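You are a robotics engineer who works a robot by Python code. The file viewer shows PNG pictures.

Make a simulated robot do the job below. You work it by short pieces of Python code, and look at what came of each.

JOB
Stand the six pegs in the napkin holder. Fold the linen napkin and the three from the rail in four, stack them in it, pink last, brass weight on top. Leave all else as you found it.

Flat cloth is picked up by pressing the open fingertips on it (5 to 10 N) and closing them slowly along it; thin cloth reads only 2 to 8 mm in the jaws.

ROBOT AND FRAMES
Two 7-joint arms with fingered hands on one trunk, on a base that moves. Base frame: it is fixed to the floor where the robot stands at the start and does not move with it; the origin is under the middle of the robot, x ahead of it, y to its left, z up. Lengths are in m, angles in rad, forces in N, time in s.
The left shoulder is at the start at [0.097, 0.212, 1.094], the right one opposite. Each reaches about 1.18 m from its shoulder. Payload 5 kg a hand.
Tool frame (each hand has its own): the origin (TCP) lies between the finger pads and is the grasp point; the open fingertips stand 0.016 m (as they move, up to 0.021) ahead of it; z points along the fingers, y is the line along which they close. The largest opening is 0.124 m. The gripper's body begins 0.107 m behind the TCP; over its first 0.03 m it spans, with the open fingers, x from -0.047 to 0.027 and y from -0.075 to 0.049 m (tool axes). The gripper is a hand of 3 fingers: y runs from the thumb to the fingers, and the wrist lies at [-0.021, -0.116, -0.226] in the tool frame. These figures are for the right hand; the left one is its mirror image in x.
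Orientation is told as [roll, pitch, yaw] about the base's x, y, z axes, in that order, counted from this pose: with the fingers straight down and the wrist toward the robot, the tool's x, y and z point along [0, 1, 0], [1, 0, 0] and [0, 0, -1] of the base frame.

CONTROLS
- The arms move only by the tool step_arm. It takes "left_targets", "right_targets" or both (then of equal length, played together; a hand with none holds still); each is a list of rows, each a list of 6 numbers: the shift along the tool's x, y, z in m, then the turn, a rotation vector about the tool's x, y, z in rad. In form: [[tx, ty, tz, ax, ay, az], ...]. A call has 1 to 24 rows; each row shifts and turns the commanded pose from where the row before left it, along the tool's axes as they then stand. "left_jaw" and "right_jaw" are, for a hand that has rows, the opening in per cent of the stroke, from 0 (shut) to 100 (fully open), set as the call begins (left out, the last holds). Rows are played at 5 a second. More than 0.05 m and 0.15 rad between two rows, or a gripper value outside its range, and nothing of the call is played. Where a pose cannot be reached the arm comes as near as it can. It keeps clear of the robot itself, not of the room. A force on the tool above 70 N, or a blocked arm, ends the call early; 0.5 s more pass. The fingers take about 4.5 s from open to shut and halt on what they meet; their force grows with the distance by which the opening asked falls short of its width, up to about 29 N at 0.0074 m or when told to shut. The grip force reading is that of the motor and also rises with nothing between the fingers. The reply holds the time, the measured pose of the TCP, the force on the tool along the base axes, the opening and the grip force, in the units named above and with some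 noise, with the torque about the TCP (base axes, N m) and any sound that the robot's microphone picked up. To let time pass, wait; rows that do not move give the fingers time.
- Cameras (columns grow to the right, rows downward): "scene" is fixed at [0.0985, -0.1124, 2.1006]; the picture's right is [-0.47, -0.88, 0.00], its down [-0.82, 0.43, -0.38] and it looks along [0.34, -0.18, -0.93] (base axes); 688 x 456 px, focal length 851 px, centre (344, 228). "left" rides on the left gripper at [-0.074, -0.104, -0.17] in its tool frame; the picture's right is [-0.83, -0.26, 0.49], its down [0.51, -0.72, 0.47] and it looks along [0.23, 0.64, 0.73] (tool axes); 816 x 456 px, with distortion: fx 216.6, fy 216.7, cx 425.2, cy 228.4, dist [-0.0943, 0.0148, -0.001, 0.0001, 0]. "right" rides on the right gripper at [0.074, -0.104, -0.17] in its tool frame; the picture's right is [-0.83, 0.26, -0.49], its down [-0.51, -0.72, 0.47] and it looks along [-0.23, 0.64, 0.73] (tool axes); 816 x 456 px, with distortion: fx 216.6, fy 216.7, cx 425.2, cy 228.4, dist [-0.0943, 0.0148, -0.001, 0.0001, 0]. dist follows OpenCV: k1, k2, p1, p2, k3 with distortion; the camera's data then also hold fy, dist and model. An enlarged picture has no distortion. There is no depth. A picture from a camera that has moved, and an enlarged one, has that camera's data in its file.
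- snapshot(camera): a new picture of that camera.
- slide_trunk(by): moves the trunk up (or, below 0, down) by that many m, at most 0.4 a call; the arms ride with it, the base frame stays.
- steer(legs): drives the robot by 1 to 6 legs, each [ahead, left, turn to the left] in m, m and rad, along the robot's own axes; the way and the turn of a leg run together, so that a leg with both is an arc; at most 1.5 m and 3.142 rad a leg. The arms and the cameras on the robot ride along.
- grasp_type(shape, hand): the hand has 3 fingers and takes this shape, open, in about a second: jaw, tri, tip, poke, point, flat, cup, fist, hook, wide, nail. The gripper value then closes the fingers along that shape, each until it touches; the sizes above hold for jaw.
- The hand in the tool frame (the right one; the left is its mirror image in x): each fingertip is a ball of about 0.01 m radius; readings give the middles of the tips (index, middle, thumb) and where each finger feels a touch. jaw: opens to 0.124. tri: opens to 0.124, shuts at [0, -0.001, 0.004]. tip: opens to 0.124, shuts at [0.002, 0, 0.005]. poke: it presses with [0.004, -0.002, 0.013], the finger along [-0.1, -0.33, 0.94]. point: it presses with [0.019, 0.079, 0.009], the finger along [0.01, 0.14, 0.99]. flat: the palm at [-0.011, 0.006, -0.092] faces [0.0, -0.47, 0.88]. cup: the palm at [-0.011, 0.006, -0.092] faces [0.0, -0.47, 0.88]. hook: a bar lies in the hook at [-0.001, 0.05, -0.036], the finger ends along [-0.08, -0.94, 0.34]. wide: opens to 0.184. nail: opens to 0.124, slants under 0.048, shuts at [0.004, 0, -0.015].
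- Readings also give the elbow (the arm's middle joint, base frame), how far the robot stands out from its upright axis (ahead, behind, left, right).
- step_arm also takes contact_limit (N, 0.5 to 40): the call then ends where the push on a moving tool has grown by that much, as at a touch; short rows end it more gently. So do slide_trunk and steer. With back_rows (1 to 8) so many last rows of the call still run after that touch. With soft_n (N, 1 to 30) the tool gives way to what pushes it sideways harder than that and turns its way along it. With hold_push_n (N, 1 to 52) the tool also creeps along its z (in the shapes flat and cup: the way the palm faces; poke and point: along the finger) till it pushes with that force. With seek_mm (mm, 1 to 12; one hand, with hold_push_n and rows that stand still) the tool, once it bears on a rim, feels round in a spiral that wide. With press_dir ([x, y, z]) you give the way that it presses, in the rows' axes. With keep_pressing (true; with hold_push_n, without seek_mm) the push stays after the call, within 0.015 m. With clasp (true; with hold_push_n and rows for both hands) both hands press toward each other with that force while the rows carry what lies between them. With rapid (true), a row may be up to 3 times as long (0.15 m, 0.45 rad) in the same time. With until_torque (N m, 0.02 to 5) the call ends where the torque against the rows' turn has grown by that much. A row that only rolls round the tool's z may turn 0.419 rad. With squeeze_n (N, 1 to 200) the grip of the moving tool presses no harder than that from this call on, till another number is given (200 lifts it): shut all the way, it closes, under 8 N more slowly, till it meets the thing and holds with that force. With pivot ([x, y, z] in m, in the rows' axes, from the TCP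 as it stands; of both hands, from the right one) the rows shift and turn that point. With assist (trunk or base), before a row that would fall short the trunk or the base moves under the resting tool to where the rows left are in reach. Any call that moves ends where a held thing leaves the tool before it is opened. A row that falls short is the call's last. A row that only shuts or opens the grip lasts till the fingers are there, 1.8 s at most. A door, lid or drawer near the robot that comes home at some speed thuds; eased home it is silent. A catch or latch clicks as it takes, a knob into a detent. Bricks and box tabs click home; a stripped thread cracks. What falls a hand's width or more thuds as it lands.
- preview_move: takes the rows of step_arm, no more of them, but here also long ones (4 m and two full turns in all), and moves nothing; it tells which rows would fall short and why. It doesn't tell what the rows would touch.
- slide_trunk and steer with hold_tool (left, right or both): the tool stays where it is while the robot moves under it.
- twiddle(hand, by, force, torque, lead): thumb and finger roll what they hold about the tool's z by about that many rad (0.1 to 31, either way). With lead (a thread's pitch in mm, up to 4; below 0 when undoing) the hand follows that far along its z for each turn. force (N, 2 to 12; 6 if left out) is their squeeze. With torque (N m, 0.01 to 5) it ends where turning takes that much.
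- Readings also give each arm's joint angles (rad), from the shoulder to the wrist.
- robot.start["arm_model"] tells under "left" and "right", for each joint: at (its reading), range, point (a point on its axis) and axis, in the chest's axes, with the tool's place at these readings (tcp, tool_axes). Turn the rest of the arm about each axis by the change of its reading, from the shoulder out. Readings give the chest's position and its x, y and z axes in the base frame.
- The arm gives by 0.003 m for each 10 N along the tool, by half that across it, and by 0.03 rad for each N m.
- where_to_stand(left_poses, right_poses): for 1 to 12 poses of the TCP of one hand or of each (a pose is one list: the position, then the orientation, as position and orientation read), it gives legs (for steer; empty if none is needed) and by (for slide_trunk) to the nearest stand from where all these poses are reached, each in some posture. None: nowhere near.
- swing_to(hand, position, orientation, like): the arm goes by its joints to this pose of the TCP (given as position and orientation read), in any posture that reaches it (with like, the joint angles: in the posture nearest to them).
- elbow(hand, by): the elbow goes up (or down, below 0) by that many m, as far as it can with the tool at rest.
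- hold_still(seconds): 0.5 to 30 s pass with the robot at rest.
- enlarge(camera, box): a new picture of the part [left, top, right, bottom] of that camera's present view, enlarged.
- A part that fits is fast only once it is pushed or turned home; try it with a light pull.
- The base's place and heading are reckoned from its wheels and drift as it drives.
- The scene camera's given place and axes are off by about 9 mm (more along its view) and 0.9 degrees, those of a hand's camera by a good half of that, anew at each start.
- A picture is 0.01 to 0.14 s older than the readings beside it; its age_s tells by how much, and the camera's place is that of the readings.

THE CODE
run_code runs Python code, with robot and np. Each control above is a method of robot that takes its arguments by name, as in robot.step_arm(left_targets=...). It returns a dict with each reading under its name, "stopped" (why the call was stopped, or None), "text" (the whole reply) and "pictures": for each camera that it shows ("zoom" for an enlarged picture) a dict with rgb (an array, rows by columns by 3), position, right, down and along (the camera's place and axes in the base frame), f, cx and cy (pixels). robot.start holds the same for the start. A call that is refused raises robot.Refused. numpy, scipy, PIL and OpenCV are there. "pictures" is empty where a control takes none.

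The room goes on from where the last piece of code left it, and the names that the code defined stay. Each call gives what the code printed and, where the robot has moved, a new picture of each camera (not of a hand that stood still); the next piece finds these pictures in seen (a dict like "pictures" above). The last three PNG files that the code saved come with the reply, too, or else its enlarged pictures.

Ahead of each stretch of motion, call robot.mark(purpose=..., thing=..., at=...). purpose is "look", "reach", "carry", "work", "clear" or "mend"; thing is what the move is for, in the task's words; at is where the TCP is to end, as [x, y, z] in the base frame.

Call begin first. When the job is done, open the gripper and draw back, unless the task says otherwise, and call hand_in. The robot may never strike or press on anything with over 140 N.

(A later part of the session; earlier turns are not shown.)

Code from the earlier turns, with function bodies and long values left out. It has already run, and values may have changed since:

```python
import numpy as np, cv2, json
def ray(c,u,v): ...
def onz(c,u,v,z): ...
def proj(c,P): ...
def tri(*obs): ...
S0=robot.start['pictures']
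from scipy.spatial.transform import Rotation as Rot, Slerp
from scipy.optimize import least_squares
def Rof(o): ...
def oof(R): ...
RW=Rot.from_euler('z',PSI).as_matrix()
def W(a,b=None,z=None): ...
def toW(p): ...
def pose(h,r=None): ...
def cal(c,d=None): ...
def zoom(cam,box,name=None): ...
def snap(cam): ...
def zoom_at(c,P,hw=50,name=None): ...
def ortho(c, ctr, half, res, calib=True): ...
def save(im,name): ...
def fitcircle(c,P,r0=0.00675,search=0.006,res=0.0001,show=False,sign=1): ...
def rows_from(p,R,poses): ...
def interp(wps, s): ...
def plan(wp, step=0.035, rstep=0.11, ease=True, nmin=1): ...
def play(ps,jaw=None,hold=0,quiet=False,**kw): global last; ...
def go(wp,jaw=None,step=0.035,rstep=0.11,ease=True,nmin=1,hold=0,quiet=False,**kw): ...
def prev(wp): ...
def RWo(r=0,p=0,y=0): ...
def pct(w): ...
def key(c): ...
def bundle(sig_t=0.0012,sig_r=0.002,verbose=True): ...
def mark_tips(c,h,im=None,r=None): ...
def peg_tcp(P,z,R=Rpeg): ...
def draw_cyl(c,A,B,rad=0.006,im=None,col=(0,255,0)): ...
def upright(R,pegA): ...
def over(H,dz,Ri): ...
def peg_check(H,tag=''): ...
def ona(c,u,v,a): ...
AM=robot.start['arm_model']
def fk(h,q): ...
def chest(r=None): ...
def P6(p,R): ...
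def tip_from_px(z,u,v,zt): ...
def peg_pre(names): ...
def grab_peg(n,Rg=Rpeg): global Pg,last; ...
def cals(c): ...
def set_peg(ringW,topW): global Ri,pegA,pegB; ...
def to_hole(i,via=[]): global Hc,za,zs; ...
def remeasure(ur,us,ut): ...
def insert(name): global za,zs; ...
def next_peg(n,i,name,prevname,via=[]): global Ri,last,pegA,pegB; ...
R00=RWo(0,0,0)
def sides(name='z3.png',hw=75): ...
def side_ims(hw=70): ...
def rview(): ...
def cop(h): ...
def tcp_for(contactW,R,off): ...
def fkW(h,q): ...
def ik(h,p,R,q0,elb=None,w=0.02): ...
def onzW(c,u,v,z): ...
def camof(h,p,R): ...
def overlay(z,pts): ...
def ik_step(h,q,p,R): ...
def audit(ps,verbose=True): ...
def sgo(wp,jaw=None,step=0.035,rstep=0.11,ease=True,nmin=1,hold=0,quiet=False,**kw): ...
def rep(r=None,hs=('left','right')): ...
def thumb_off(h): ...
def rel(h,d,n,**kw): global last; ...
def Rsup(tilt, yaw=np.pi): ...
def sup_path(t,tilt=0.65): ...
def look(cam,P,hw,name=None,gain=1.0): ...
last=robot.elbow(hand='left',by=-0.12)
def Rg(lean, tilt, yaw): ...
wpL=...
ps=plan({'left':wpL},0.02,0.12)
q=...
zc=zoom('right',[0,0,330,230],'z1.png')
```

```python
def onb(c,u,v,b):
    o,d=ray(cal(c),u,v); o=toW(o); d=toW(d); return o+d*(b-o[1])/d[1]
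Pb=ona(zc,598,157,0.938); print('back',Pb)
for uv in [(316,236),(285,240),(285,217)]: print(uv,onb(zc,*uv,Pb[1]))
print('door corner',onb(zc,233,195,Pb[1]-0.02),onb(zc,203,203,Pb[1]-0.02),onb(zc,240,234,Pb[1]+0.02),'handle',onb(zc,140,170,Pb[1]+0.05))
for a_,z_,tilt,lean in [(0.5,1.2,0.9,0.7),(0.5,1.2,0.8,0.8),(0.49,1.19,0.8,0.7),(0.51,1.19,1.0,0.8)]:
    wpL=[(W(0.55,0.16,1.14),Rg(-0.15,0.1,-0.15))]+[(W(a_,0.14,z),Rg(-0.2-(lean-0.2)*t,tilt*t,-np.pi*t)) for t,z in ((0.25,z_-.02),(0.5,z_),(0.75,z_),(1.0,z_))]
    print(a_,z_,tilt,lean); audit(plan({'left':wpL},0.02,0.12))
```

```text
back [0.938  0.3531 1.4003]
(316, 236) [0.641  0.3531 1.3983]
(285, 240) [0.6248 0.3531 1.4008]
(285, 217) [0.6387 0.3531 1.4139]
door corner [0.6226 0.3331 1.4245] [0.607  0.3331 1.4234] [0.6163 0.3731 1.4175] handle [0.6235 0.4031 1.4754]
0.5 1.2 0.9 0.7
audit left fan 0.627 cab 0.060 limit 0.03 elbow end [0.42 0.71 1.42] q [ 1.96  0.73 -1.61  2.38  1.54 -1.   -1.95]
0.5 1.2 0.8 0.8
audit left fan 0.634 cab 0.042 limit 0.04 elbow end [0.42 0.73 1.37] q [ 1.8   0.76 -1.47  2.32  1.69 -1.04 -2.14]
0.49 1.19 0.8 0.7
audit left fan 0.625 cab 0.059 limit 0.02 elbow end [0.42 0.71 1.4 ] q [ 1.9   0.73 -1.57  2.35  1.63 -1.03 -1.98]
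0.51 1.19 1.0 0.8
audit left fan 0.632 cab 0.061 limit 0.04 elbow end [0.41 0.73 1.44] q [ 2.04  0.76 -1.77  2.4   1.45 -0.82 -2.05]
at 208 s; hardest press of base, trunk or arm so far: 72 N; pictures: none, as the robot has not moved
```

```python
import inspect
def audit(ps,verbose=True):
    ok=True
    for h,pp in ps.items():
        q=np.array(last[h+'_joint angles']); lo,hi=np.array(AM[h]['range']).T; fan=cab=lim=9; E=[]
        for p,R in pp:
            q=ik_step(h,q,p,R); pts=toW(fkW(h,q)[2]); E.append(pts[3]); lim=min(lim,(q-lo).min(),(hi-q).min())
            S=[(pts[3]+(pts[5]-pts[3])*t,r) for t,r in zip(np.linspace(0,1,7),[.085,.08,.085,.085,.075,.055,.058])]
            sx=1 if h=='right' else -1
            S+=[(toW(p+R@np.array(o)),r) for o,r in [((-0.01*sx,-0.06,-0.16),.045),((-0.01*sx,0.005,-0.115),.04),((0,0.035,-0.08),.028),((0.074*sx,-0.104,-0.17),.025)]]
            for c,r in S:
                fan=min(fan,np.linalg.norm(np.maximum([c[0]-0.22,c[1]+0.44,c[2]-1.17],0))-r)
                cab=min(cab,np.linalg.norm(np.maximum([0.598-c[0],1.396-c[2]],0))-r)
        if verbose: print('audit',h,'fan %.3f cab %.3f limit %.2f'%(fan,cab,lim),'elbow end',E[-1].round(2),'q',q.round(2))
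        ok&=fan>0.025 and cab>0.012
    return ok
a_,z_,tilt,lean=0.51,1.2,0.9,0.75
wpL=[(W(0.555,0.14,1.14),Rg(-0.15,0.1,-0.15))]+[(W(a_,0.115,z),Rg(-0.2-(lean-0.2)*t,tilt*t,-np.pi*t)) for t,z in ((0.25,z_-.02),(0.5,z_),(0.75,z_),(1.0,z_))]
wpR=[(W(0.54,-0.07,1.085),RWo(1.1,0,0))]*5
sgo({'left':wpL,'right':wpR},step=0.02,rstep=0.12,hold=3)
zr=look('right',W(0.53,0.11,1.08),190,'z1.png',1.2); zl=look('left',W(0.53,0.11,1.1),200,'z2.png',1.4); zs=look('scene',W(0.53,0.11,1.05),170,'z3.png',1.5)
```

```text
audit left fan 0.576 cab 0.049 limit 0.07 elbow end [0.43 0.7  1.43] q [ 1.99  0.68 -1.66  2.33  1.57 -0.92 -2.  ]
audit right fan 0.022 cab 0.197 limit -0.02 elbow end [ 0.07 -0.48  1.34] q [ 1.62  1.6  -1.87  2.15  2.89 -0.24 -0.4 ]
Traceback (most recent call last):
  File "code61", line 21, in <module>
    sgo({'left':wpL,'right':wpR},step=0.02,rstep=0.12,hold=3)
    ~~~^^^^^^^^^^^^^^^^^^^^^^^^^^^^^^^^^^^^^^^^^^^^^^^^^^^^^^
  File "code52", line 25, in sgo
    if not audit(ps): raise RuntimeError('audit failed')
                      ^^^^^^^^^^^^^^^^^^^^^^^^^^^^^^^^^^
RuntimeError: audit failed
at 208 s; hardest press of base, trunk or arm so far: 72 N; pictures: none, as the robot has not moved
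```

```python
rep()
wpL=[(W(0.555,0.145,1.14),Rg(-0.15,0.1,-0.15))]+[(W(a_,0.12,z),Rg(-0.2-(lean-0.2)*t,tilt*t,-np.pi*t)) for t,z in ((0.25,z_-.02),(0.5,z_),(0.75,z_),(1.0,z_))]
sgo({'left':wpL},step=0.02,rstep=0.12,hold=3)
zr=look('right',W(0.53,0.11,1.08),190,'z1.png',1.2); zl=look('left',W(0.53,0.11,1.1),200,'z2.png',1.4); zs=look('scene',W(0.53,0.11,1.05),170,'z3.png',1.5)
```

```text
l W [0.5905 0.1702 1.0993] rpy [-0.003  0.     0.004] F [-0.1  0.4 -0.4] Tb -0.01 open 0.0 g 29.3 elb [0.46 0.62 1.23] t 208.0
r W [ 0.5599 -0.0495  1.0796] rpy [ 1.049 -0.002  0.003] F [-0.8 -0.4  0.3] Tb -0.03 open 0.0594 g 0.1 elb [ 0.1  -0.48  1.34] t 208.0
audit left fan 0.579 cab 0.048 limit 0.07 elbow end [0.43 0.7  1.43] q [ 1.98  0.7  -1.65  2.34  1.57 -0.94 -2.01]
l W [0.5104 0.1204 1.2003] rpy [0.75  0.899 3.136] F [ 0.1  0.1 -0.1] Tb -0.01 open 0.0 g 29.0 elb [0.43 0.7  1.41] t 216.4
at 218 s; hardest press of base, trunk or arm so far: 72 N; pictures: scene, left, z1.png, z2.png, z3.png
```

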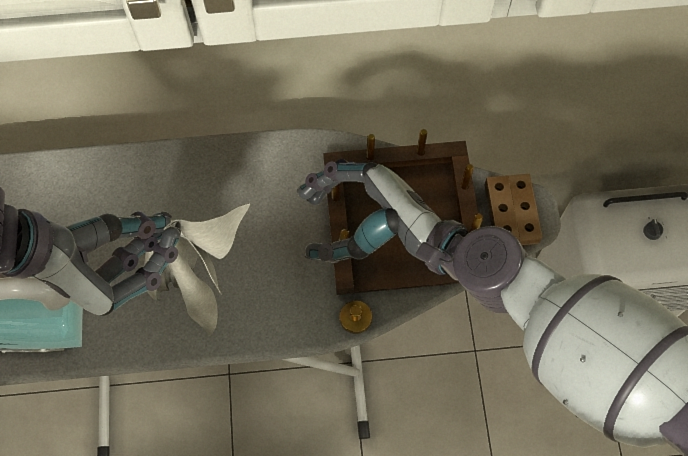

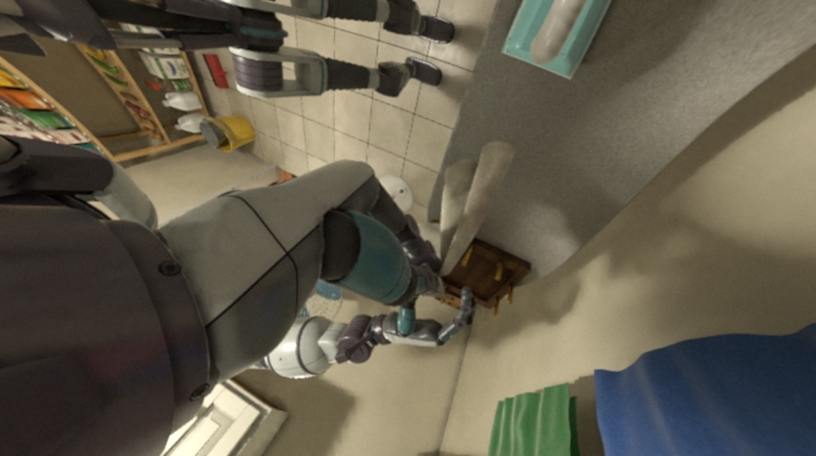

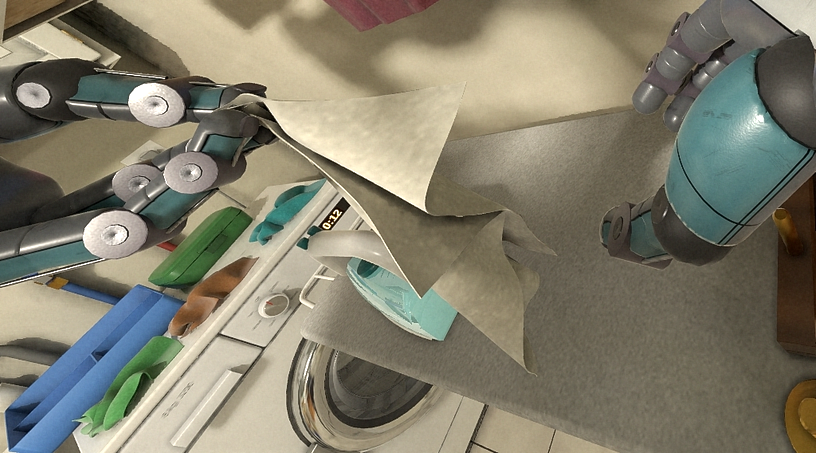

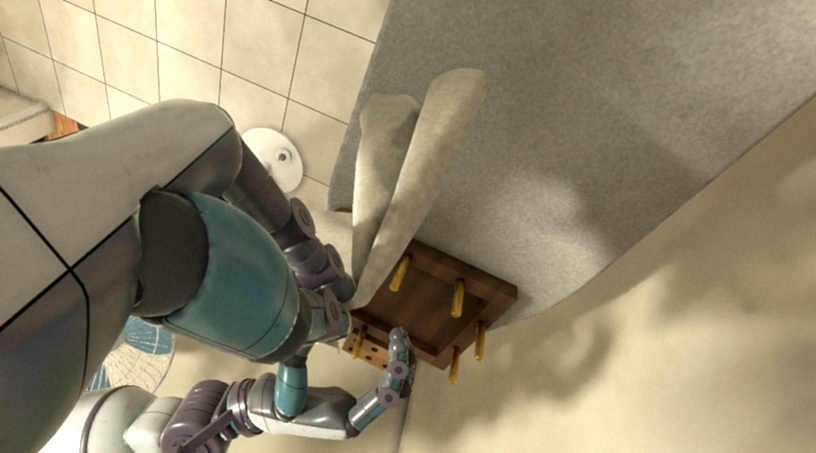

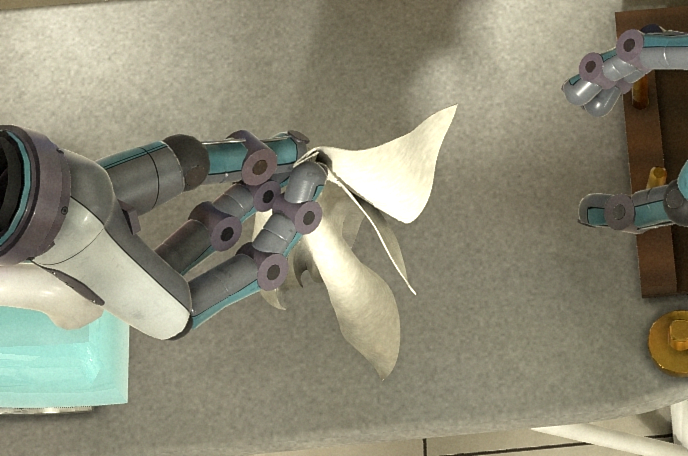

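```python
def T(*obs):
    P,e=tri(*[(cal(c),u,v) for c,u,v in obs]); return toW(P),e
for n,a,b in [('A',(466,82),(458,103)),('B',(421,298),(416,295)),('apex',(222,104),(300,163)),('pinch',(268,108),(327,153)),('A bend',(428,212),(412,223)),('low front',(530,376),(382,381))]:
    P,e=T((zr,*a),(zs,*b)); print(n,P,e,'from TCP',np.linalg.norm(P-toW(pose('left')[0])).round(3))
zr2_=zoom('right',[250,170,420,370],'z1.png')
zf=zoom('left',[230,250,420,420],'z2.png')
zs2_=zoom('scene',[130,180,280,350]); save(np.clip(zs2_['rgb']*1.2,0,255).astype(np.uint8),'z3.png')
```

```text
A [0.5639 0.0243 1.1549] [0.0001, 0.0001] from TCP 0.119
B [0.4705 0.0607 1.088 ] [0.0021, 0.0021] from TCP 0.133
apex [0.5112 0.1071 1.2109] [0.0022, 0.0022] from TCP 0.017
pinch [0.5192 0.0945 1.1989] [0.0002, 0.0002] from TCP 0.027
A bend [0.5074 0.0585 1.1136] [0.0017, 0.0017] from TCP 0.107
low front [0.4595 0.1042 0.9395] [0.0021, 0.0021] from TCP 0.266
at 219 s; hardest press of base, trunk or arm so far: 72 N; pictures: z1.png, z2.png, z3.png
```

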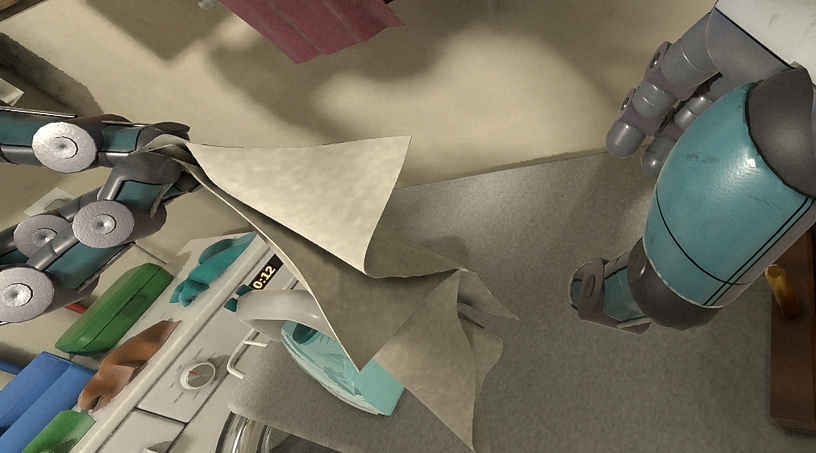

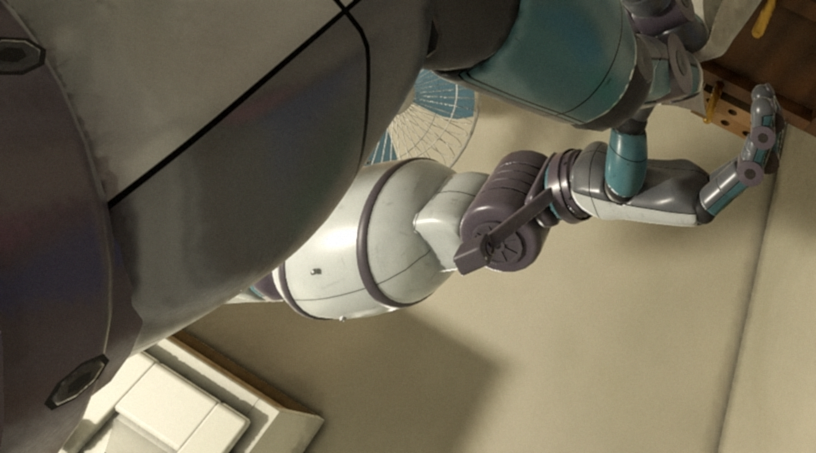

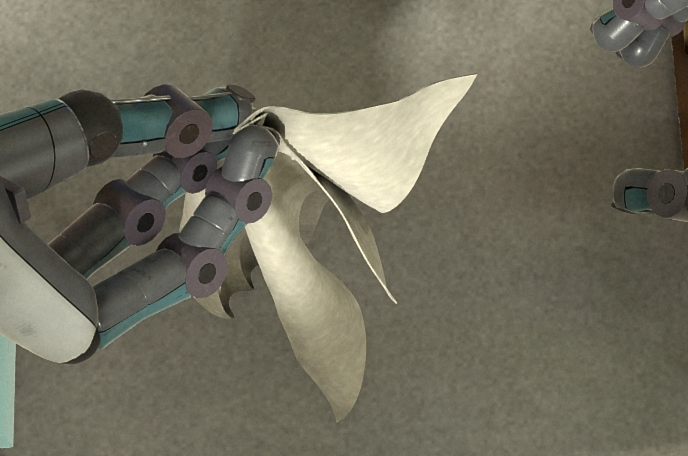

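```python
def curve(c1,p1,c2,p2,n=30):
    p2=np.array(p2,float); s=np.linspace(0,len(p2)-1,n*len(p2)); Q=np.stack([np.interp(s,np.arange(len(p2)),p2[:,k]) for k in (0,1)],1)
    out=[]; C1,C2=cal(c1),cal(c2)
    for uv in p1:
        b=min((tri((C1,*uv),(C2,*q)) for q in Q),key=lambda r:r[1][0]); out.append(np.r_[toW(b[0]),b[1][0]])
    return np.array(out)
E1=curve(zr2_,[(410,136),(370,139),(330,141),(290,143)],zs2_,[(477,75),(450,80),(420,96),(385,110),(330,113),(280,108)]); print(E1)
E2=curve(zr2_,[(410,136),(401,163),(392,190),(381,217),(371,243)],zs2_,[(477,75),(460,97),(445,120),(425,170),(405,205),(385,212)]); print(E2)
Ac=E1[0,:3]; u1=E1[2,:3]-Ac; u1/=np.linalg.norm(u1); u2=E2[2,:3]-Ac; u2/=np.linalg.norm(u2)
nn=np.cross(u2,u1); nn/=np.linalg.norm(nn); nn*=np.sign(nn[0]); bis=(u1+u2)/np.linalg.norm(u1+u2); print(Ac,u1,u2,np.degrees(np.arccos(u1@u2)),nn,bis)
def frame(z,y):
    z=np.array(z,float); z/=np.linalg.norm(z); y=np.array(y,float); y=y-z*(y@z); y/=np.linalg.norm(y); return RW@np.stack([np.cross(y,z),y,z],1)
RA=frame(bis+[0.2,0.1,0],nn+[0.2,-0.15,0.1]); print(oof(RW.T@RA),RW.T@RA)
GA=W(Ac+0.024*bis)
audit(plan({'right':[(GA-0.06*RA[:,2],RA),(GA,RA)]})); prev({'right':[(GA-0.06*RA[:,2],RA),(GA,RA)]});
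```

```text
[[0.5494 0.0136 1.1572 0.0002]
 [0.5432 0.0269 1.1654 0.    ]
 [0.5348 0.0341 1.1751 0.0001]
 [0.5274 0.0425 1.1838 0.    ]]
[[0.5494 0.0136 1.1572 0.0002]
 [0.5419 0.0227 1.1495 0.    ]
 [0.5334 0.0307 1.142  0.0001]
 [0.5229 0.0367 1.1361 0.0001]
 [0.5133 0.0428 1.1302 0.0001]]
[0.5494 0.0136 1.1572] [-0.4735  0.6643  0.5783] [-0.5741  0.6127 -0.5432] 68.6091481915874 [ 0.7681  0.6328 -0.098 ] [-0.6341  0.773   0.0212]
[ 1.5926 -0.0018  0.4614] [[ 0.0081  0.8954 -0.4452]
 [-0.0203  0.4452  0.8952]
 [ 0.9998  0.0018  0.0218]]
audit right fan 0.028 cab 0.153 limit -0.49 elbow end [ 0.2  -0.46  1.31] q [ 1.51  1.31 -1.76  1.96  3.35 -0.78 -0.58]
every row is in reach
right fingertips at the last pose, as now bent (base frame): [[0.544, -0.173, 1.166], [0.544, -0.173, 1.142], [0.464, -0.18, 1.158]]
at 219 s; hardest press of base, trunk or arm so far: 72 N; pictures: scene
```

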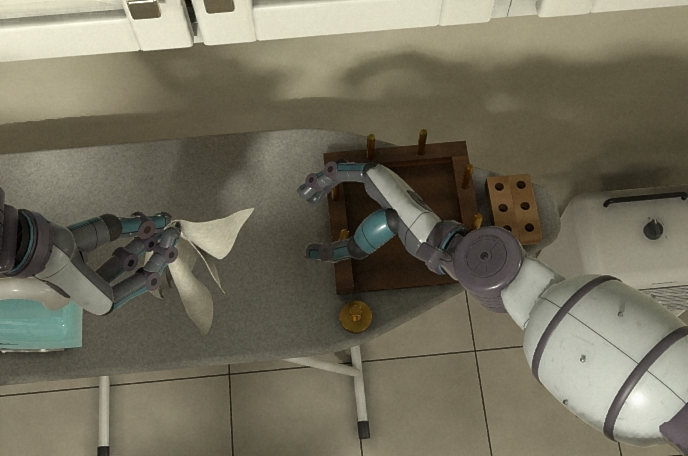

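```python
print(last['right_joint angles'])
def ik_free(h,p,R,q0,elb):
    def f(q):
        a,B,pts=fkW(h,q); return np.r_[a-p,0.3*Rot.from_matrix(B@R.T).as_rotvec(),0.0005*(q-q0),0.05*(pts[3,2]-elb)]
    s=least_squares(f,q0); return s.x
q0=np.array([1.51,1.31,-1.76,1.96,3.35,-0.78,-0.58])
for nm,Rr in [('RA',RA),('roll1.35 yaw.3',RWo(1.35,0,0.3)),('roll1.2 yaw.45',RWo(1.2,0,0.45))]:
  for ez in (1.1,1.2,1.3,1.4,1.5):
    q=ik_free('right',GA,Rr,q0,ez); print(nm,ez,q.round(2),toW(fkW('right',q)[2][3]).round(2))
```

```text
[1.656, 1.536, -1.88, 2.145, 2.615, -0.187, -0.136]
RA 1.1 [ 0.38  1.01 -0.3   1.96  2.52 -0.9   0.14] [ 0.13 -0.4   1.1 ]
RA 1.2 [ 0.67  1.23 -0.75  1.96  2.9  -0.78 -0.19] [ 0.16 -0.45  1.2 ]
RA 1.3 [ 1.44  1.32 -1.68  1.96  3.32 -0.77 -0.56] [ 0.2  -0.46  1.3 ]
RA 1.4 [ 2.14  1.18 -2.54  1.96  3.72 -0.88 -0.9 ] [ 0.25 -0.44  1.4 ]
RA 1.5 [ 2.37  0.87 -2.99  1.96  4.1  -1.12 -1.2 ] [ 0.33 -0.37  1.5 ]
roll1.35 yaw.3 1.1 [ 0.26  1.01 -0.11  2.11  2.12 -0.8   0.39] [ 0.1  -0.41  1.1 ]
roll1.35 yaw.3 1.2 [ 0.41  1.25 -0.41  2.11  2.46 -0.6   0.12] [ 0.12 -0.45  1.2 ]
roll1.35 yaw.3 1.3 [ 1.17  1.41 -1.3   2.11  2.97 -0.49 -0.32] [ 0.15 -0.47  1.3 ]
roll1.35 yaw.3 1.4 [ 2.3   1.32 -2.57  2.11  3.55 -0.52 -0.84] [ 0.19 -0.46  1.4 ]
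roll1.35 yaw.3 1.5 [ 2.56  1.06 -2.99  2.11  4.04 -0.7  -1.26] [ 0.25 -0.42  1.5 ]
roll1.2 yaw.45 1.1 [ 0.42  0.99 -0.17  2.06  2.05 -1.01  0.38] [ 0.14 -0.4   1.1 ]
roll1.2 yaw.45 1.2 [ 0.6   1.22 -0.5   2.06  2.32 -0.79  0.18] [ 0.15 -0.45  1.2 ]
roll1.2 yaw.45 1.3 [ 1.28  1.37 -1.31  2.06  2.67 -0.64 -0.12] [ 0.17 -0.47  1.3 ]
roll1.2 yaw.45 1.4 [ 2.24  1.3  -2.41  2.06  3.15 -0.58 -0.54] [ 0.2  -0.46  1.4 ]
roll1.2 yaw.45 1.5 [ 2.56  1.06 -2.89  2.06  3.67 -0.66 -1.  ] [ 0.25 -0.42  1.5 ]
at 219 s; hardest press of base, trunk or arm so far: 72 N; pictures: none, as the robot has not moved
```

```python
def ik_q5(h,p,R,q0,v):
    def f(q):
        a,B,pts=fkW(h,q); return np.r_[a-p,0.3*Rot.from_matrix(B@R.T).as_rotvec(),0.0005*(q-q0),0.1*(q[4]-v)]
    return least_squares(f,q0).x
def fanclear(pts):
    return min(np.linalg.norm(np.maximum([c[0]-0.22,c[1]+0.44,c[2]-1.17],0))-0.085 for c in [pts[3]+(pts[5]-pts[3])*t for t in (0,.25,.5)])
q0=np.array([1.2,1.31,-1.3,1.96,2.7,-0.6,-0.2])
for db,dz in [(0,0),(0,0.1),(0.06,0.1),(0.1,0.1),(0.1,0.14),(0.14,0.12)]:
    for roll,yaw in [(1.57,0.3),(1.57,0.1),(1.4,0.3)]:
        q=ik_q5('right',GA+W(0,db,dz),RWo(roll,0,yaw),q0,2.65); pts=toW(fkW('right',q)[2]); print(db,dz,roll,yaw,q.round(2),pts[3].round(2),'fan %.3f'%fanclear(pts))
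    audit(plan({'left':[(pose('left')[0]+W(0,db,dz),pose('left')[1])]}))
```

```text
0 0 1.57 0.3 [ 0.31  1.14 -0.34  2.06  2.65 -0.64  0.01] [ 0.1  -0.43  1.15] fan -0.079
0 0 1.57 0.1 [ 0.12  1.16 -0.21  2.18  2.65 -0.39 -0.02] [ 0.07 -0.44  1.16] fan -0.085
0 0 1.4 0.3 [ 0.49  1.29 -0.54  2.1   2.65 -0.56 -0.03] [ 0.12 -0.46  1.22] fan -0.033
audit left fan 0.628 cab 0.076 limit 0.18 elbow end [0.43 0.7  1.41] q [ 1.93  0.7  -1.6   2.33  1.56 -0.97 -2.02]
0 0.1 1.57 0.3 [ 0.4   1.23 -0.28  2.14  2.65 -0.6   0.2 ] [ 0.12 -0.45  1.2 ] fan -0.057
0 0.1 1.57 0.1 [ 0.18  1.29 -0.12  2.27  2.65 -0.33  0.19] [ 0.08 -0.46  1.22] fan -0.034
0 0.1 1.4 0.3 [ 0.66  1.38 -0.54  2.16  2.65 -0.55  0.17] [ 0.13 -0.47  1.27] fan 0.017
audit left fan 0.629 cab 0.055 limit 0.19 elbow end [0.42 0.7  1.46] q [ 2.06  0.69 -1.48  2.28  1.79 -1.06 -2.06]
0.06 0.1 1.57 0.3 [ 0.68  1.23 -0.61  2.2   2.65 -0.44  0.2 ] [ 0.16 -0.45  1.21] fan -0.044
0.06 0.1 1.57 0.1 [ 0.6   1.31 -0.58  2.32  2.65 -0.15  0.19] [ 0.13 -0.46  1.24] fan -0.020
0.06 0.1 1.4 0.3 [ 1.15  1.35 -1.07  2.22  2.65 -0.39  0.18] [ 0.17 -0.46  1.29] fan 0.035
audit left fan 0.636 cab 0.055 limit 0.17 elbow end [0.38 0.75 1.45] q [ 2.05  0.84 -1.47  2.32  1.86 -1.08 -2.18]
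0.1 0.1 1.57 0.3 [ 0.88  1.21 -0.84  2.23  2.65 -0.33  0.2 ] [ 0.19 -0.44  1.22] fan -0.035
0.1 0.1 1.57 0.1 [ 0.9   1.29 -0.92  2.35  2.65 -0.03  0.19] [ 0.17 -0.45  1.24] fan -0.010
0.1 0.1 1.4 0.3 [ 1.4   1.3  -1.35  2.25  2.65 -0.28  0.19] [ 0.2  -0.46  1.3 ] fan 0.048
audit left fan 0.638 cab 0.055 limit 0.16 elbow end [0.34 0.79 1.44] q [ 2.05  0.94 -1.47  2.34  1.9  -1.1  -2.27]
0.1 0.14 1.57 0.3 [ 1.01  1.24 -0.9   2.25  2.65 -0.31  0.28] [ 0.2  -0.45  1.25] fan -0.008
0.1 0.14 1.57 0.1 [ 1.15  1.33 -1.09  2.37  2.65 -0.01  0.29] [ 0.18 -0.46  1.28] fan 0.028
0.1 0.14 1.4 0.3 [ 1.59  1.31 -1.45  2.26  2.65 -0.29  0.28] [ 0.21 -0.46  1.33] fan 0.075
audit left fan 0.638 cab 0.055 limit 0.17 elbow end [0.34 0.78 1.46] q [ 2.09  0.93 -1.42  2.3   1.98 -1.15 -2.27]
0.14 0.12 1.57 0.3 [ 1.14  1.19 -1.09  2.26  2.65 -0.21  0.24] [ 0.23 -0.43  1.24] fan -0.011
0.14 0.12 1.57 0.1 [ 1.29  1.25 -1.29  2.38  2.65  0.1   0.24] [ 0.22 -0.45  1.28] fan 0.021
0.14 0.12 1.4 0.3 [ 1.66  1.23 -1.59  2.28  2.65 -0.17  0.25] [ 0.24 -0.44  1.33] fan 0.079
audit left fan 0.639 cab 0.055 limit 0.16 elbow end [0.31 0.81 1.44] q [ 2.07  1.03 -1.44  2.33  1.99 -1.16 -2.36]
at 219 s; hardest press of base, trunk or arm so far: 72 N; pictures: none, as the robot has not moved
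```

```python
RA=RWo(1.3,0,0.3)
robot.mark(purpose='reach',thing='linen napkin, corner',at=list(W(0.515,0.11,1.265)))
wp={'left':[(W(0.495,0.20,1.29),Rg(-0.9,0.9,-np.pi))],'right':[(W(0.535,0.02,1.275),RA)]}
ps=plan(wp,0.014,0.05); audit(ps)
audit(plan({'right':wp['right']+[(W(0.515,0.11,1.26),RA)]}))
q=np.array(last['right_joint angles'])
for p,R in ps['right'][::2]:
    q=ik_step('right',q,p,R); print(q.round(2),toW(fkW('right',q)[2])[[3,5]].round(2).tolist())
```

```text
audit left fan 0.631 cab 0.051 limit 0.15 elbow end [0.34 0.79 1.42] q [ 1.97  0.96 -1.44  2.36  1.94 -1.02 -2.4 ]
audit right fan 0.036 cab 0.063 limit 0.06 elbow end [ 0.13 -0.48  1.35] q [ 1.83  1.49 -1.71  2.17  2.81 -0.53  0.03]
audit right fan 0.039 cab 0.065 limit 0.06 elbow end [ 0.18 -0.47  1.36] q [ 1.84  1.38 -1.77  2.29  2.69 -0.29  0.14]
[ 1.66  1.54 -1.88  2.15  2.61 -0.2  -0.12] [[0.1, -0.48, 1.34], [0.45, -0.26, 1.18]]
[ 1.69  1.54 -1.86  2.16  2.61 -0.25 -0.08] [[0.1, -0.48, 1.34], [0.45, -0.25, 1.2]]
[ 1.72  1.54 -1.83  2.16  2.63 -0.31 -0.06] [[0.1, -0.48, 1.34], [0.46, -0.25, 1.22]]
[ 1.74  1.54 -1.81  2.17  2.66 -0.36 -0.04] [[0.1, -0.48, 1.35], [0.46, -0.25, 1.24]]
[ 1.76  1.53 -1.79  2.17  2.69 -0.4  -0.02] [[0.11, -0.48, 1.35], [0.47, -0.24, 1.26]]
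[ 1.78  1.52 -1.77  2.17  2.72 -0.45  0.  ] [[0.11, -0.48, 1.35], [0.48, -0.24, 1.27]]
[ 1.81  1.51 -1.74  2.17  2.76 -0.49  0.02] [[0.12, -0.48, 1.35], [0.48, -0.23, 1.29]]
[ 1.83  1.49 -1.72  2.17  2.8  -0.52  0.03] [[0.12, -0.48, 1.35], [0.49, -0.23, 1.31]]
at 219 s; hardest press of base, trunk or arm so far: 72 N; pictures: none, as the robot has not moved
```

```python
wp={'left':[(W(0.495,0.20,1.29),Rg(-0.9,0.9,-np.pi))],'right':[(W(0.535,0.03,1.28),RWo(1.17,0,0.25))]}
sgo(wp,step=0.014,rstep=0.05,hold=6); print(last['right_joint angles'])
zr=look('right',W(0.52,0.14,1.24),130,'z1.png',1.0); zs=look('scene',W(0.51,0.15,1.24),130,'z2.png',1.1)
```

```text
audit left fan 0.630 cab 0.051 limit 0.15 elbow end [0.34 0.79 1.42] q [ 1.97  0.96 -1.44  2.36  1.94 -1.02 -2.4 ]
audit right fan 0.036 cab 0.046 limit 0.28 elbow end [ 0.13 -0.48  1.36] q [ 1.91  1.49 -1.72  2.22  2.47 -0.49  0.35]
l W [0.496  0.199  1.2901] rpy [ 0.895  0.895 -3.14 ] F [-0.1  0.4  0.1] Tb -0.02 open 0.0 g 29.0 elb [0.35 0.79 1.41] t 223.9
r W [0.5359 0.0302 1.2796] rpy [1.169 0.005 0.243] F [-0.6 -0.2  0. ] Tb -0.04 open 0.0594 g 0.0 elb [ 0.13 -0.48  1.36] t 223.9
[1.913, 1.491, -1.723, 2.225, 2.454, -0.483, 0.365]
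at 224 s; hardest press of base, trunk or arm so far: 72 N; pictures: scene, right, left, z1.png, z2.png
```

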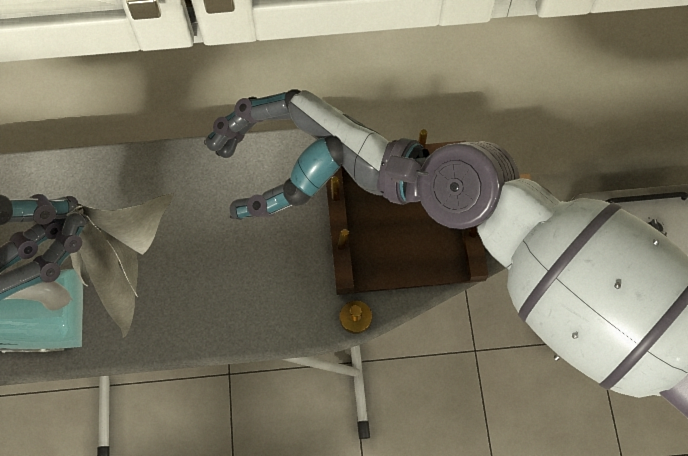

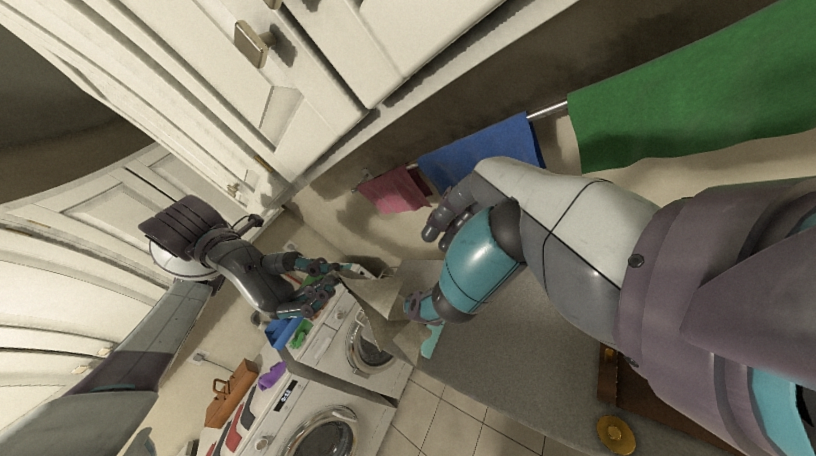

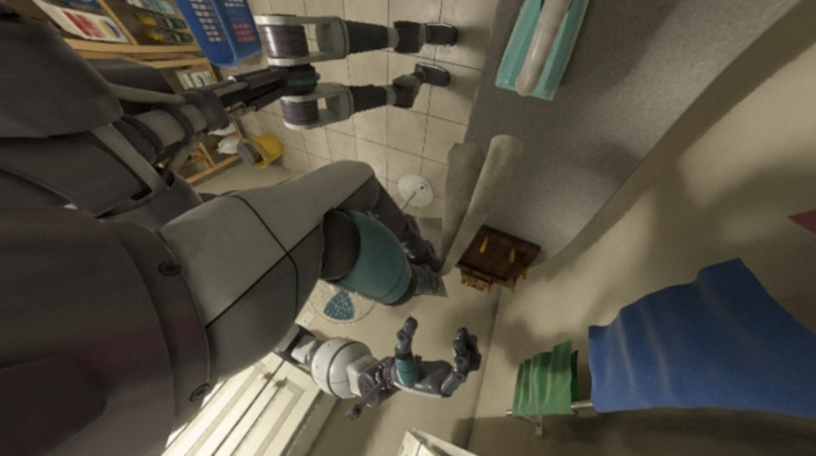

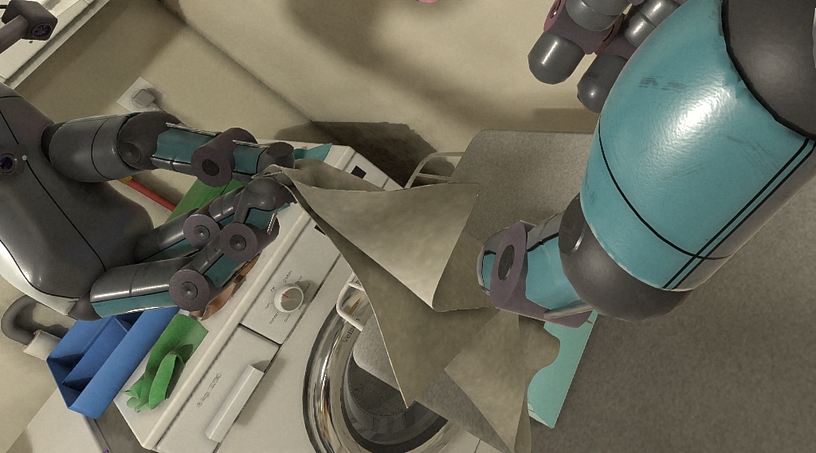

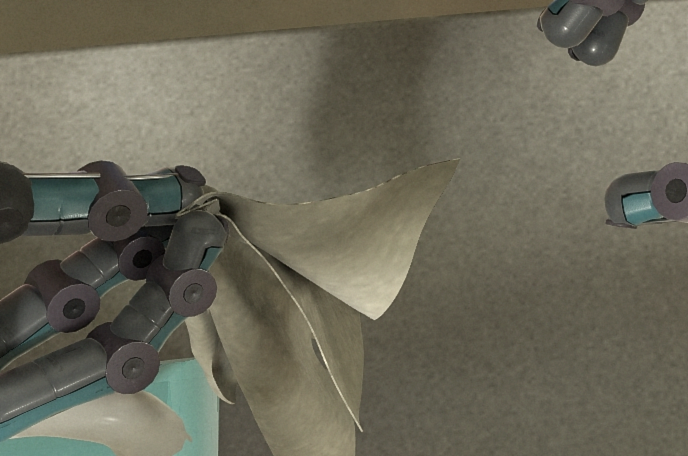

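```python
Ac,e=T((zr,480,182),(zs,460,158)); print(Ac,e)
E1=curve(zr,[(440,185),(400,189)],zs,[(460,158),(430,163),(390,179),(350,196),(300,204),(240,198)]); print(E1)
E2=curve(zr,[(466,215),(452,250)],zs,[(460,158),(435,195),(418,240),(400,290),(376,320)]); print(E2)
u1=E1[1,:3]-Ac; u1/=np.linalg.norm(u1); u2=E2[1,:3]-Ac; u2/=np.linalg.norm(u2)
nn=np.cross(u2,u1); nn/=np.linalg.norm(nn); nn*=np.sign(nn[0]); bis=(u1+u2)/np.linalg.norm(u1+u2); print(u1,u2,nn,bis)
GA=W(Ac+0.024*bis); RA=RWo(1.33,0,0.3); print(toW(GA),RW.T@RA)
sgo({'right':[(GA-0.04*W(bis),RA),(GA,RA)]},step=0.014,rstep=0.04,jaw={'right':pct(0.035)},hold=1); print(last['right_joint angles'])
zr=look('right',GA,80,'z1.png',1.0); zs=look('scene',GA,90,'z2.png',1.1)
```

```text
[0.5319 0.0913 1.2538] [0.001, 0.001]
[[0.5243 0.1039 1.2632 0.    ]
 [0.515  0.1143 1.2733 0.    ]]
[[0.5208 0.1024 1.2439 0.0001]
 [0.5067 0.111  1.2348 0.0001]]
[-0.4904  0.6645  0.5638] [-0.6777  0.5304 -0.5093] [ 0.6948  0.6887 -0.2073] [-0.6987  0.7147  0.0326]
[0.5151 0.1084 1.2546] [[-0.0705  0.9553 -0.287 ]
 [ 0.2278  0.2955  0.9278]
 [ 0.9711 -0.     -0.2385]]
audit right fan 0.088 cab 0.050 limit 0.04 elbow end [ 0.18 -0.47  1.35] q [ 1.75  1.38 -1.71  2.29  2.78 -0.29  0.05]
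r W [0.5151 0.1084 1.255 ] rpy [ 1.328 -0.005  0.304] F [-0.6 -0.2  0.4] Tb -0.01 open 0.0353 g 0.1 elb [ 0.18 -0.47  1.33] t 226.3
[1.625, 1.381, -1.562, 2.286, 2.693, -0.309, 0.127]
at 226 s; hardest press of base, trunk or arm so far: 72 N; pictures: scene, right, z1.png, z2.png
```

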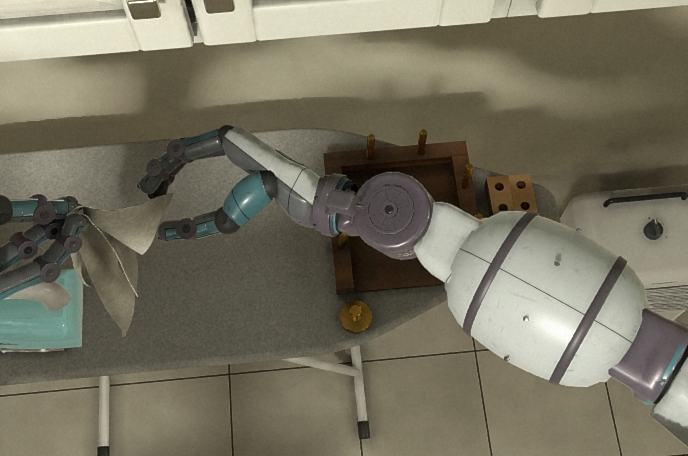

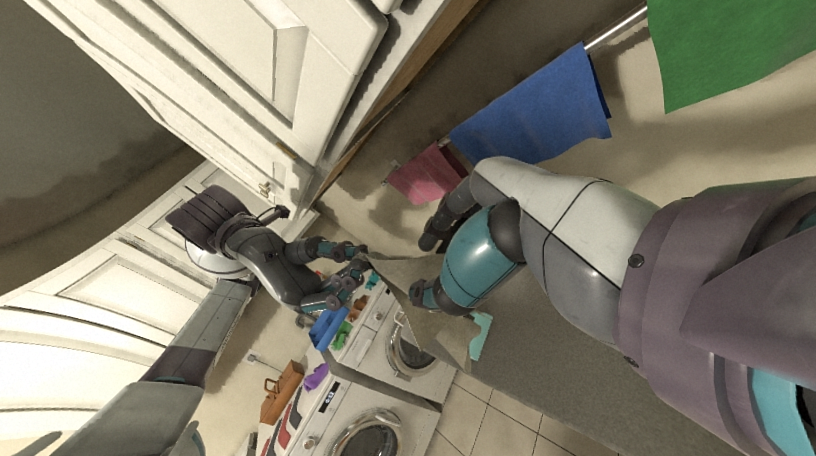

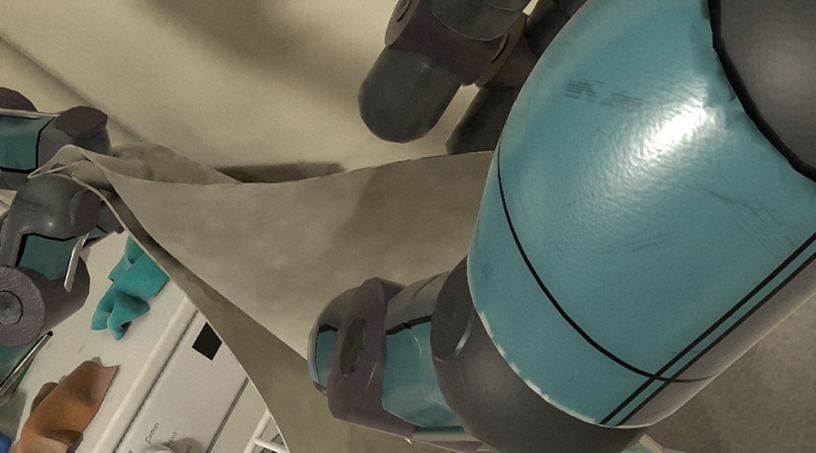

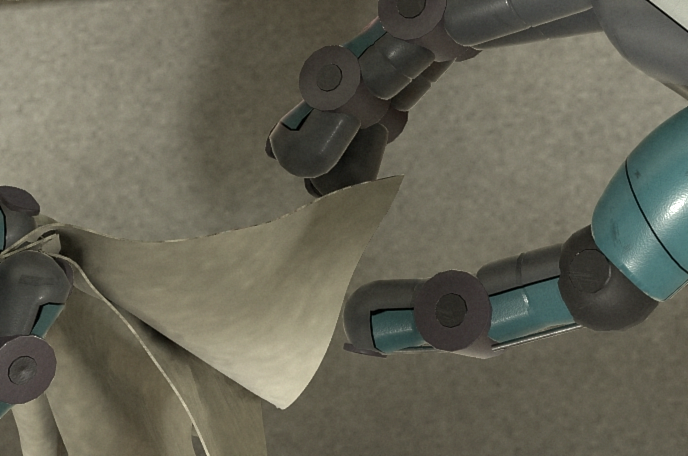

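```python
p,R=pose('right')
go({'right':[(p+0.005*R[:,2],R)]},nmin=2,ease=False,jaw={'right':0},hold=6); print(last['right_fingertips'])
zr=look('right',GA,80,'z1.png',1.0); zs=look('scene',GA,90,'z2.png',1.1)
```

```text
r W [0.5137 0.1128 1.2541] rpy [ 1.328 -0.005  0.305] F [-0.4 -0.3  0.3] Tb -0.02 open 0.0 g 24.9 elb [ 0.18 -0.47  1.33] t 228.5
[[0.0082, 0.0063, 0.0054], [-0.0166, 0.0024, 0.0064], [0.0005, -0.0112, 0.0044]]
at 229 s; hardest press of base, trunk or arm so far: 72 N; pictures: scene, right, z1.png, z2.png
```

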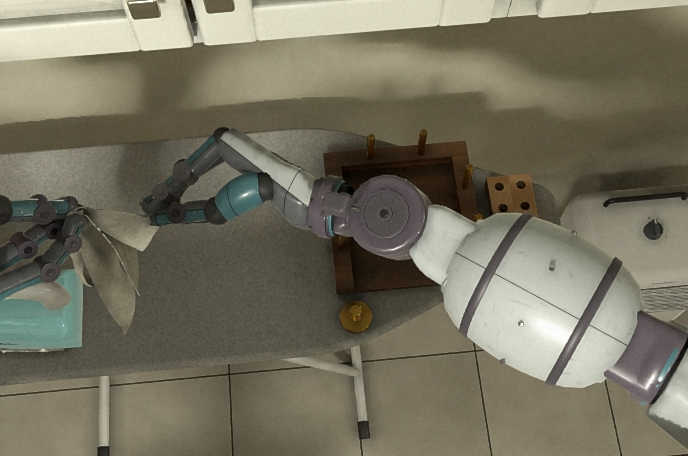

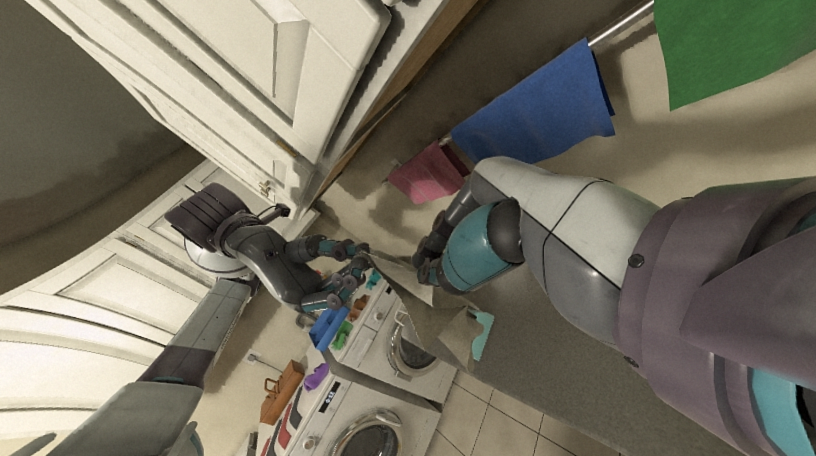

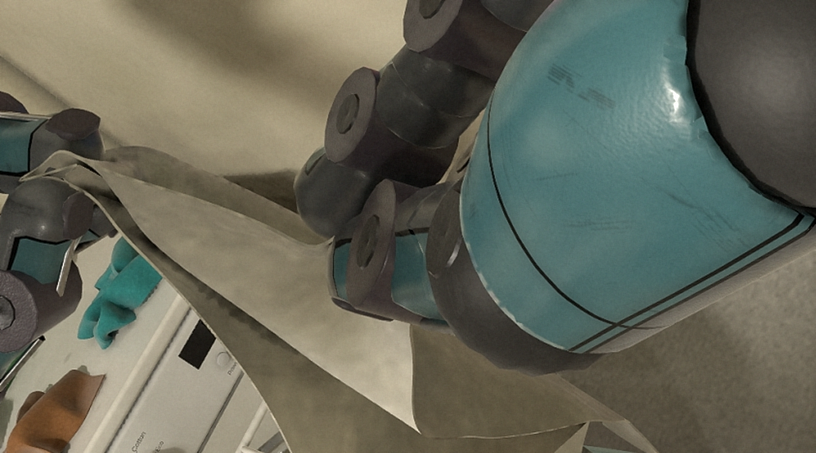

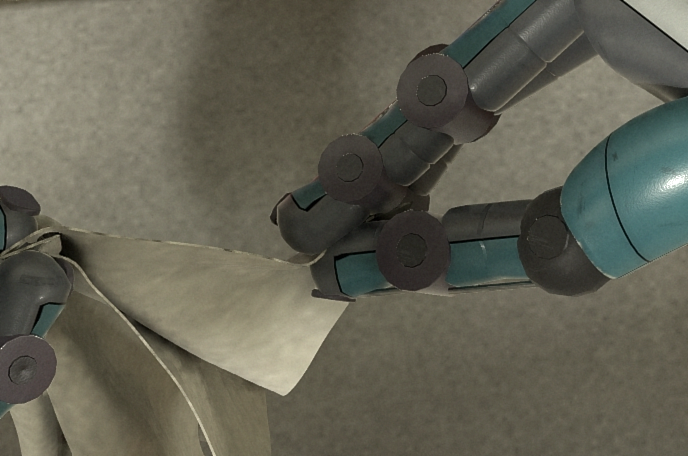

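```python
pL,RL=pose('left'); pR,RR=pose('right')
ts=np.array([0.15,0.35,0.6,0.8,1.0])
wpR=[(W(0.515,0.113-0.08*t,1.254+0.056*t),Rot.from_euler('z',0.3*(1-t)).as_matrix()@Rg(1.33-0.95*t,0.8*t,np.pi*t)) for t in ts]
wpL=[(W(0.485+0.045*t,0.27-0.03*t,1.31-0.2*t**1.5),Rot.from_euler('z',-0.15*t).as_matrix()@Rg(-0.9-0.25*t,0.9*(1-t),-np.pi*(1-t))) for t in ts]
ps=plan({'left':wpL,'right':wpR},0.03,0.12); audit(ps)
for h in ('left','right'):
    q=np.array(last[h+'_joint angles'])
    for p,R in ps[h][::5]+[ps[h][-1]]:
        q=ik_step(h,q,p,R); print(h,q.round(2),toW(fkW(h,q)[2])[[3,5]].round(2).tolist())
prev({'left':wpL,'right':wpR});
```

```text
audit left fan 0.722 cab 0.001 limit -1.21 elbow end [0.22 0.85 1.22] q [ 1.06  1.16 -1.21  2.31  4.07  0.29 -1.6 ]
audit right fan 0.002 cab -0.010 limit -0.20 elbow end [ 0.32 -0.4   1.33] q [ 1.61  1.04 -0.85  2.32  1.87 -1.72 -2.07]
left [ 1.96  0.97 -1.44  2.34  1.99 -1.02 -2.4 ] [[0.34, 0.8, 1.41], [0.45, 0.37, 1.48]]
left [ 1.82  1.14 -1.38  2.22  2.48 -1.03 -2.48] [[0.28, 0.84, 1.37], [0.51, 0.47, 1.45]]
left [ 1.67  1.15 -1.41  2.15  2.8  -0.93 -2.37] [[0.27, 0.84, 1.34], [0.54, 0.49, 1.37]]
left [ 1.53  1.17 -1.45  2.14  3.09 -0.77 -2.22] [[0.26, 0.85, 1.3], [0.54, 0.5, 1.28]]
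left [ 1.4   1.19 -1.46  2.18  3.4  -0.57 -2.08] [[0.24, 0.85, 1.28], [0.51, 0.51, 1.21]]
left [ 1.29  1.21 -1.44  2.24  3.7  -0.29 -1.94] [[0.22, 0.86, 1.26], [0.47, 0.5, 1.18]]
left [ 1.12  1.19 -1.29  2.3   3.98  0.09 -1.75] [[0.22, 0.85, 1.24], [0.45, 0.48, 1.18]]
left [ 1.05  1.16 -1.2   2.31  4.08  0.29 -1.6 ] [[0.22, 0.85, 1.22], [0.45, 0.47, 1.18]]
right [ 1.5   1.37 -1.44  2.29  2.69 -0.3   0.07] [[0.18, -0.47, 1.32], [0.47, -0.14, 1.29]]
right [ 1.12  1.35 -1.05  2.23  3.07 -0.42 -0.88] [[0.17, -0.46, 1.29], [0.49, -0.15, 1.27]]
right [ 1.03  1.29 -0.89  2.15  3.02 -0.67 -1.34] [[0.18, -0.46, 1.26], [0.52, -0.17, 1.29]]
right [ 1.12  1.23 -0.83  2.09  2.81 -0.93 -1.59] [[0.21, -0.45, 1.26], [0.55, -0.17, 1.34]]
right [ 1.23  1.19 -0.79  2.09  2.57 -1.14 -1.81] [[0.23, -0.44, 1.27], [0.55, -0.16, 1.41]]
right [ 1.38  1.15 -0.78  2.15  2.29 -1.36 -1.93] [[0.26, -0.43, 1.29], [0.52, -0.12, 1.48]]
right [ 1.55  1.07 -0.82  2.25  2.01 -1.6  -2.01] [[0.3, -0.41, 1.32], [0.47, -0.06, 1.53]]
right [ 1.62  1.04 -0.86  2.32  1.87 -1.72 -2.07] [[0.32, -0.4, 1.33], [0.44, -0.03, 1.54]]
every row is in reach
left fingertips at the last pose, as now bent (base frame): [[0.58, 0.003, 1.117], [0.584, 0.013, 1.095], [0.571, 0.014, 1.108]]
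right fingertips at the last pose, as now bent (base frame): [[0.486, -0.179, 1.301], [0.491, -0.155, 1.312], [0.493, -0.171, 1.313]]
at 230 s; hardest press of base, trunk or arm so far: 72 N; pictures: scene
```

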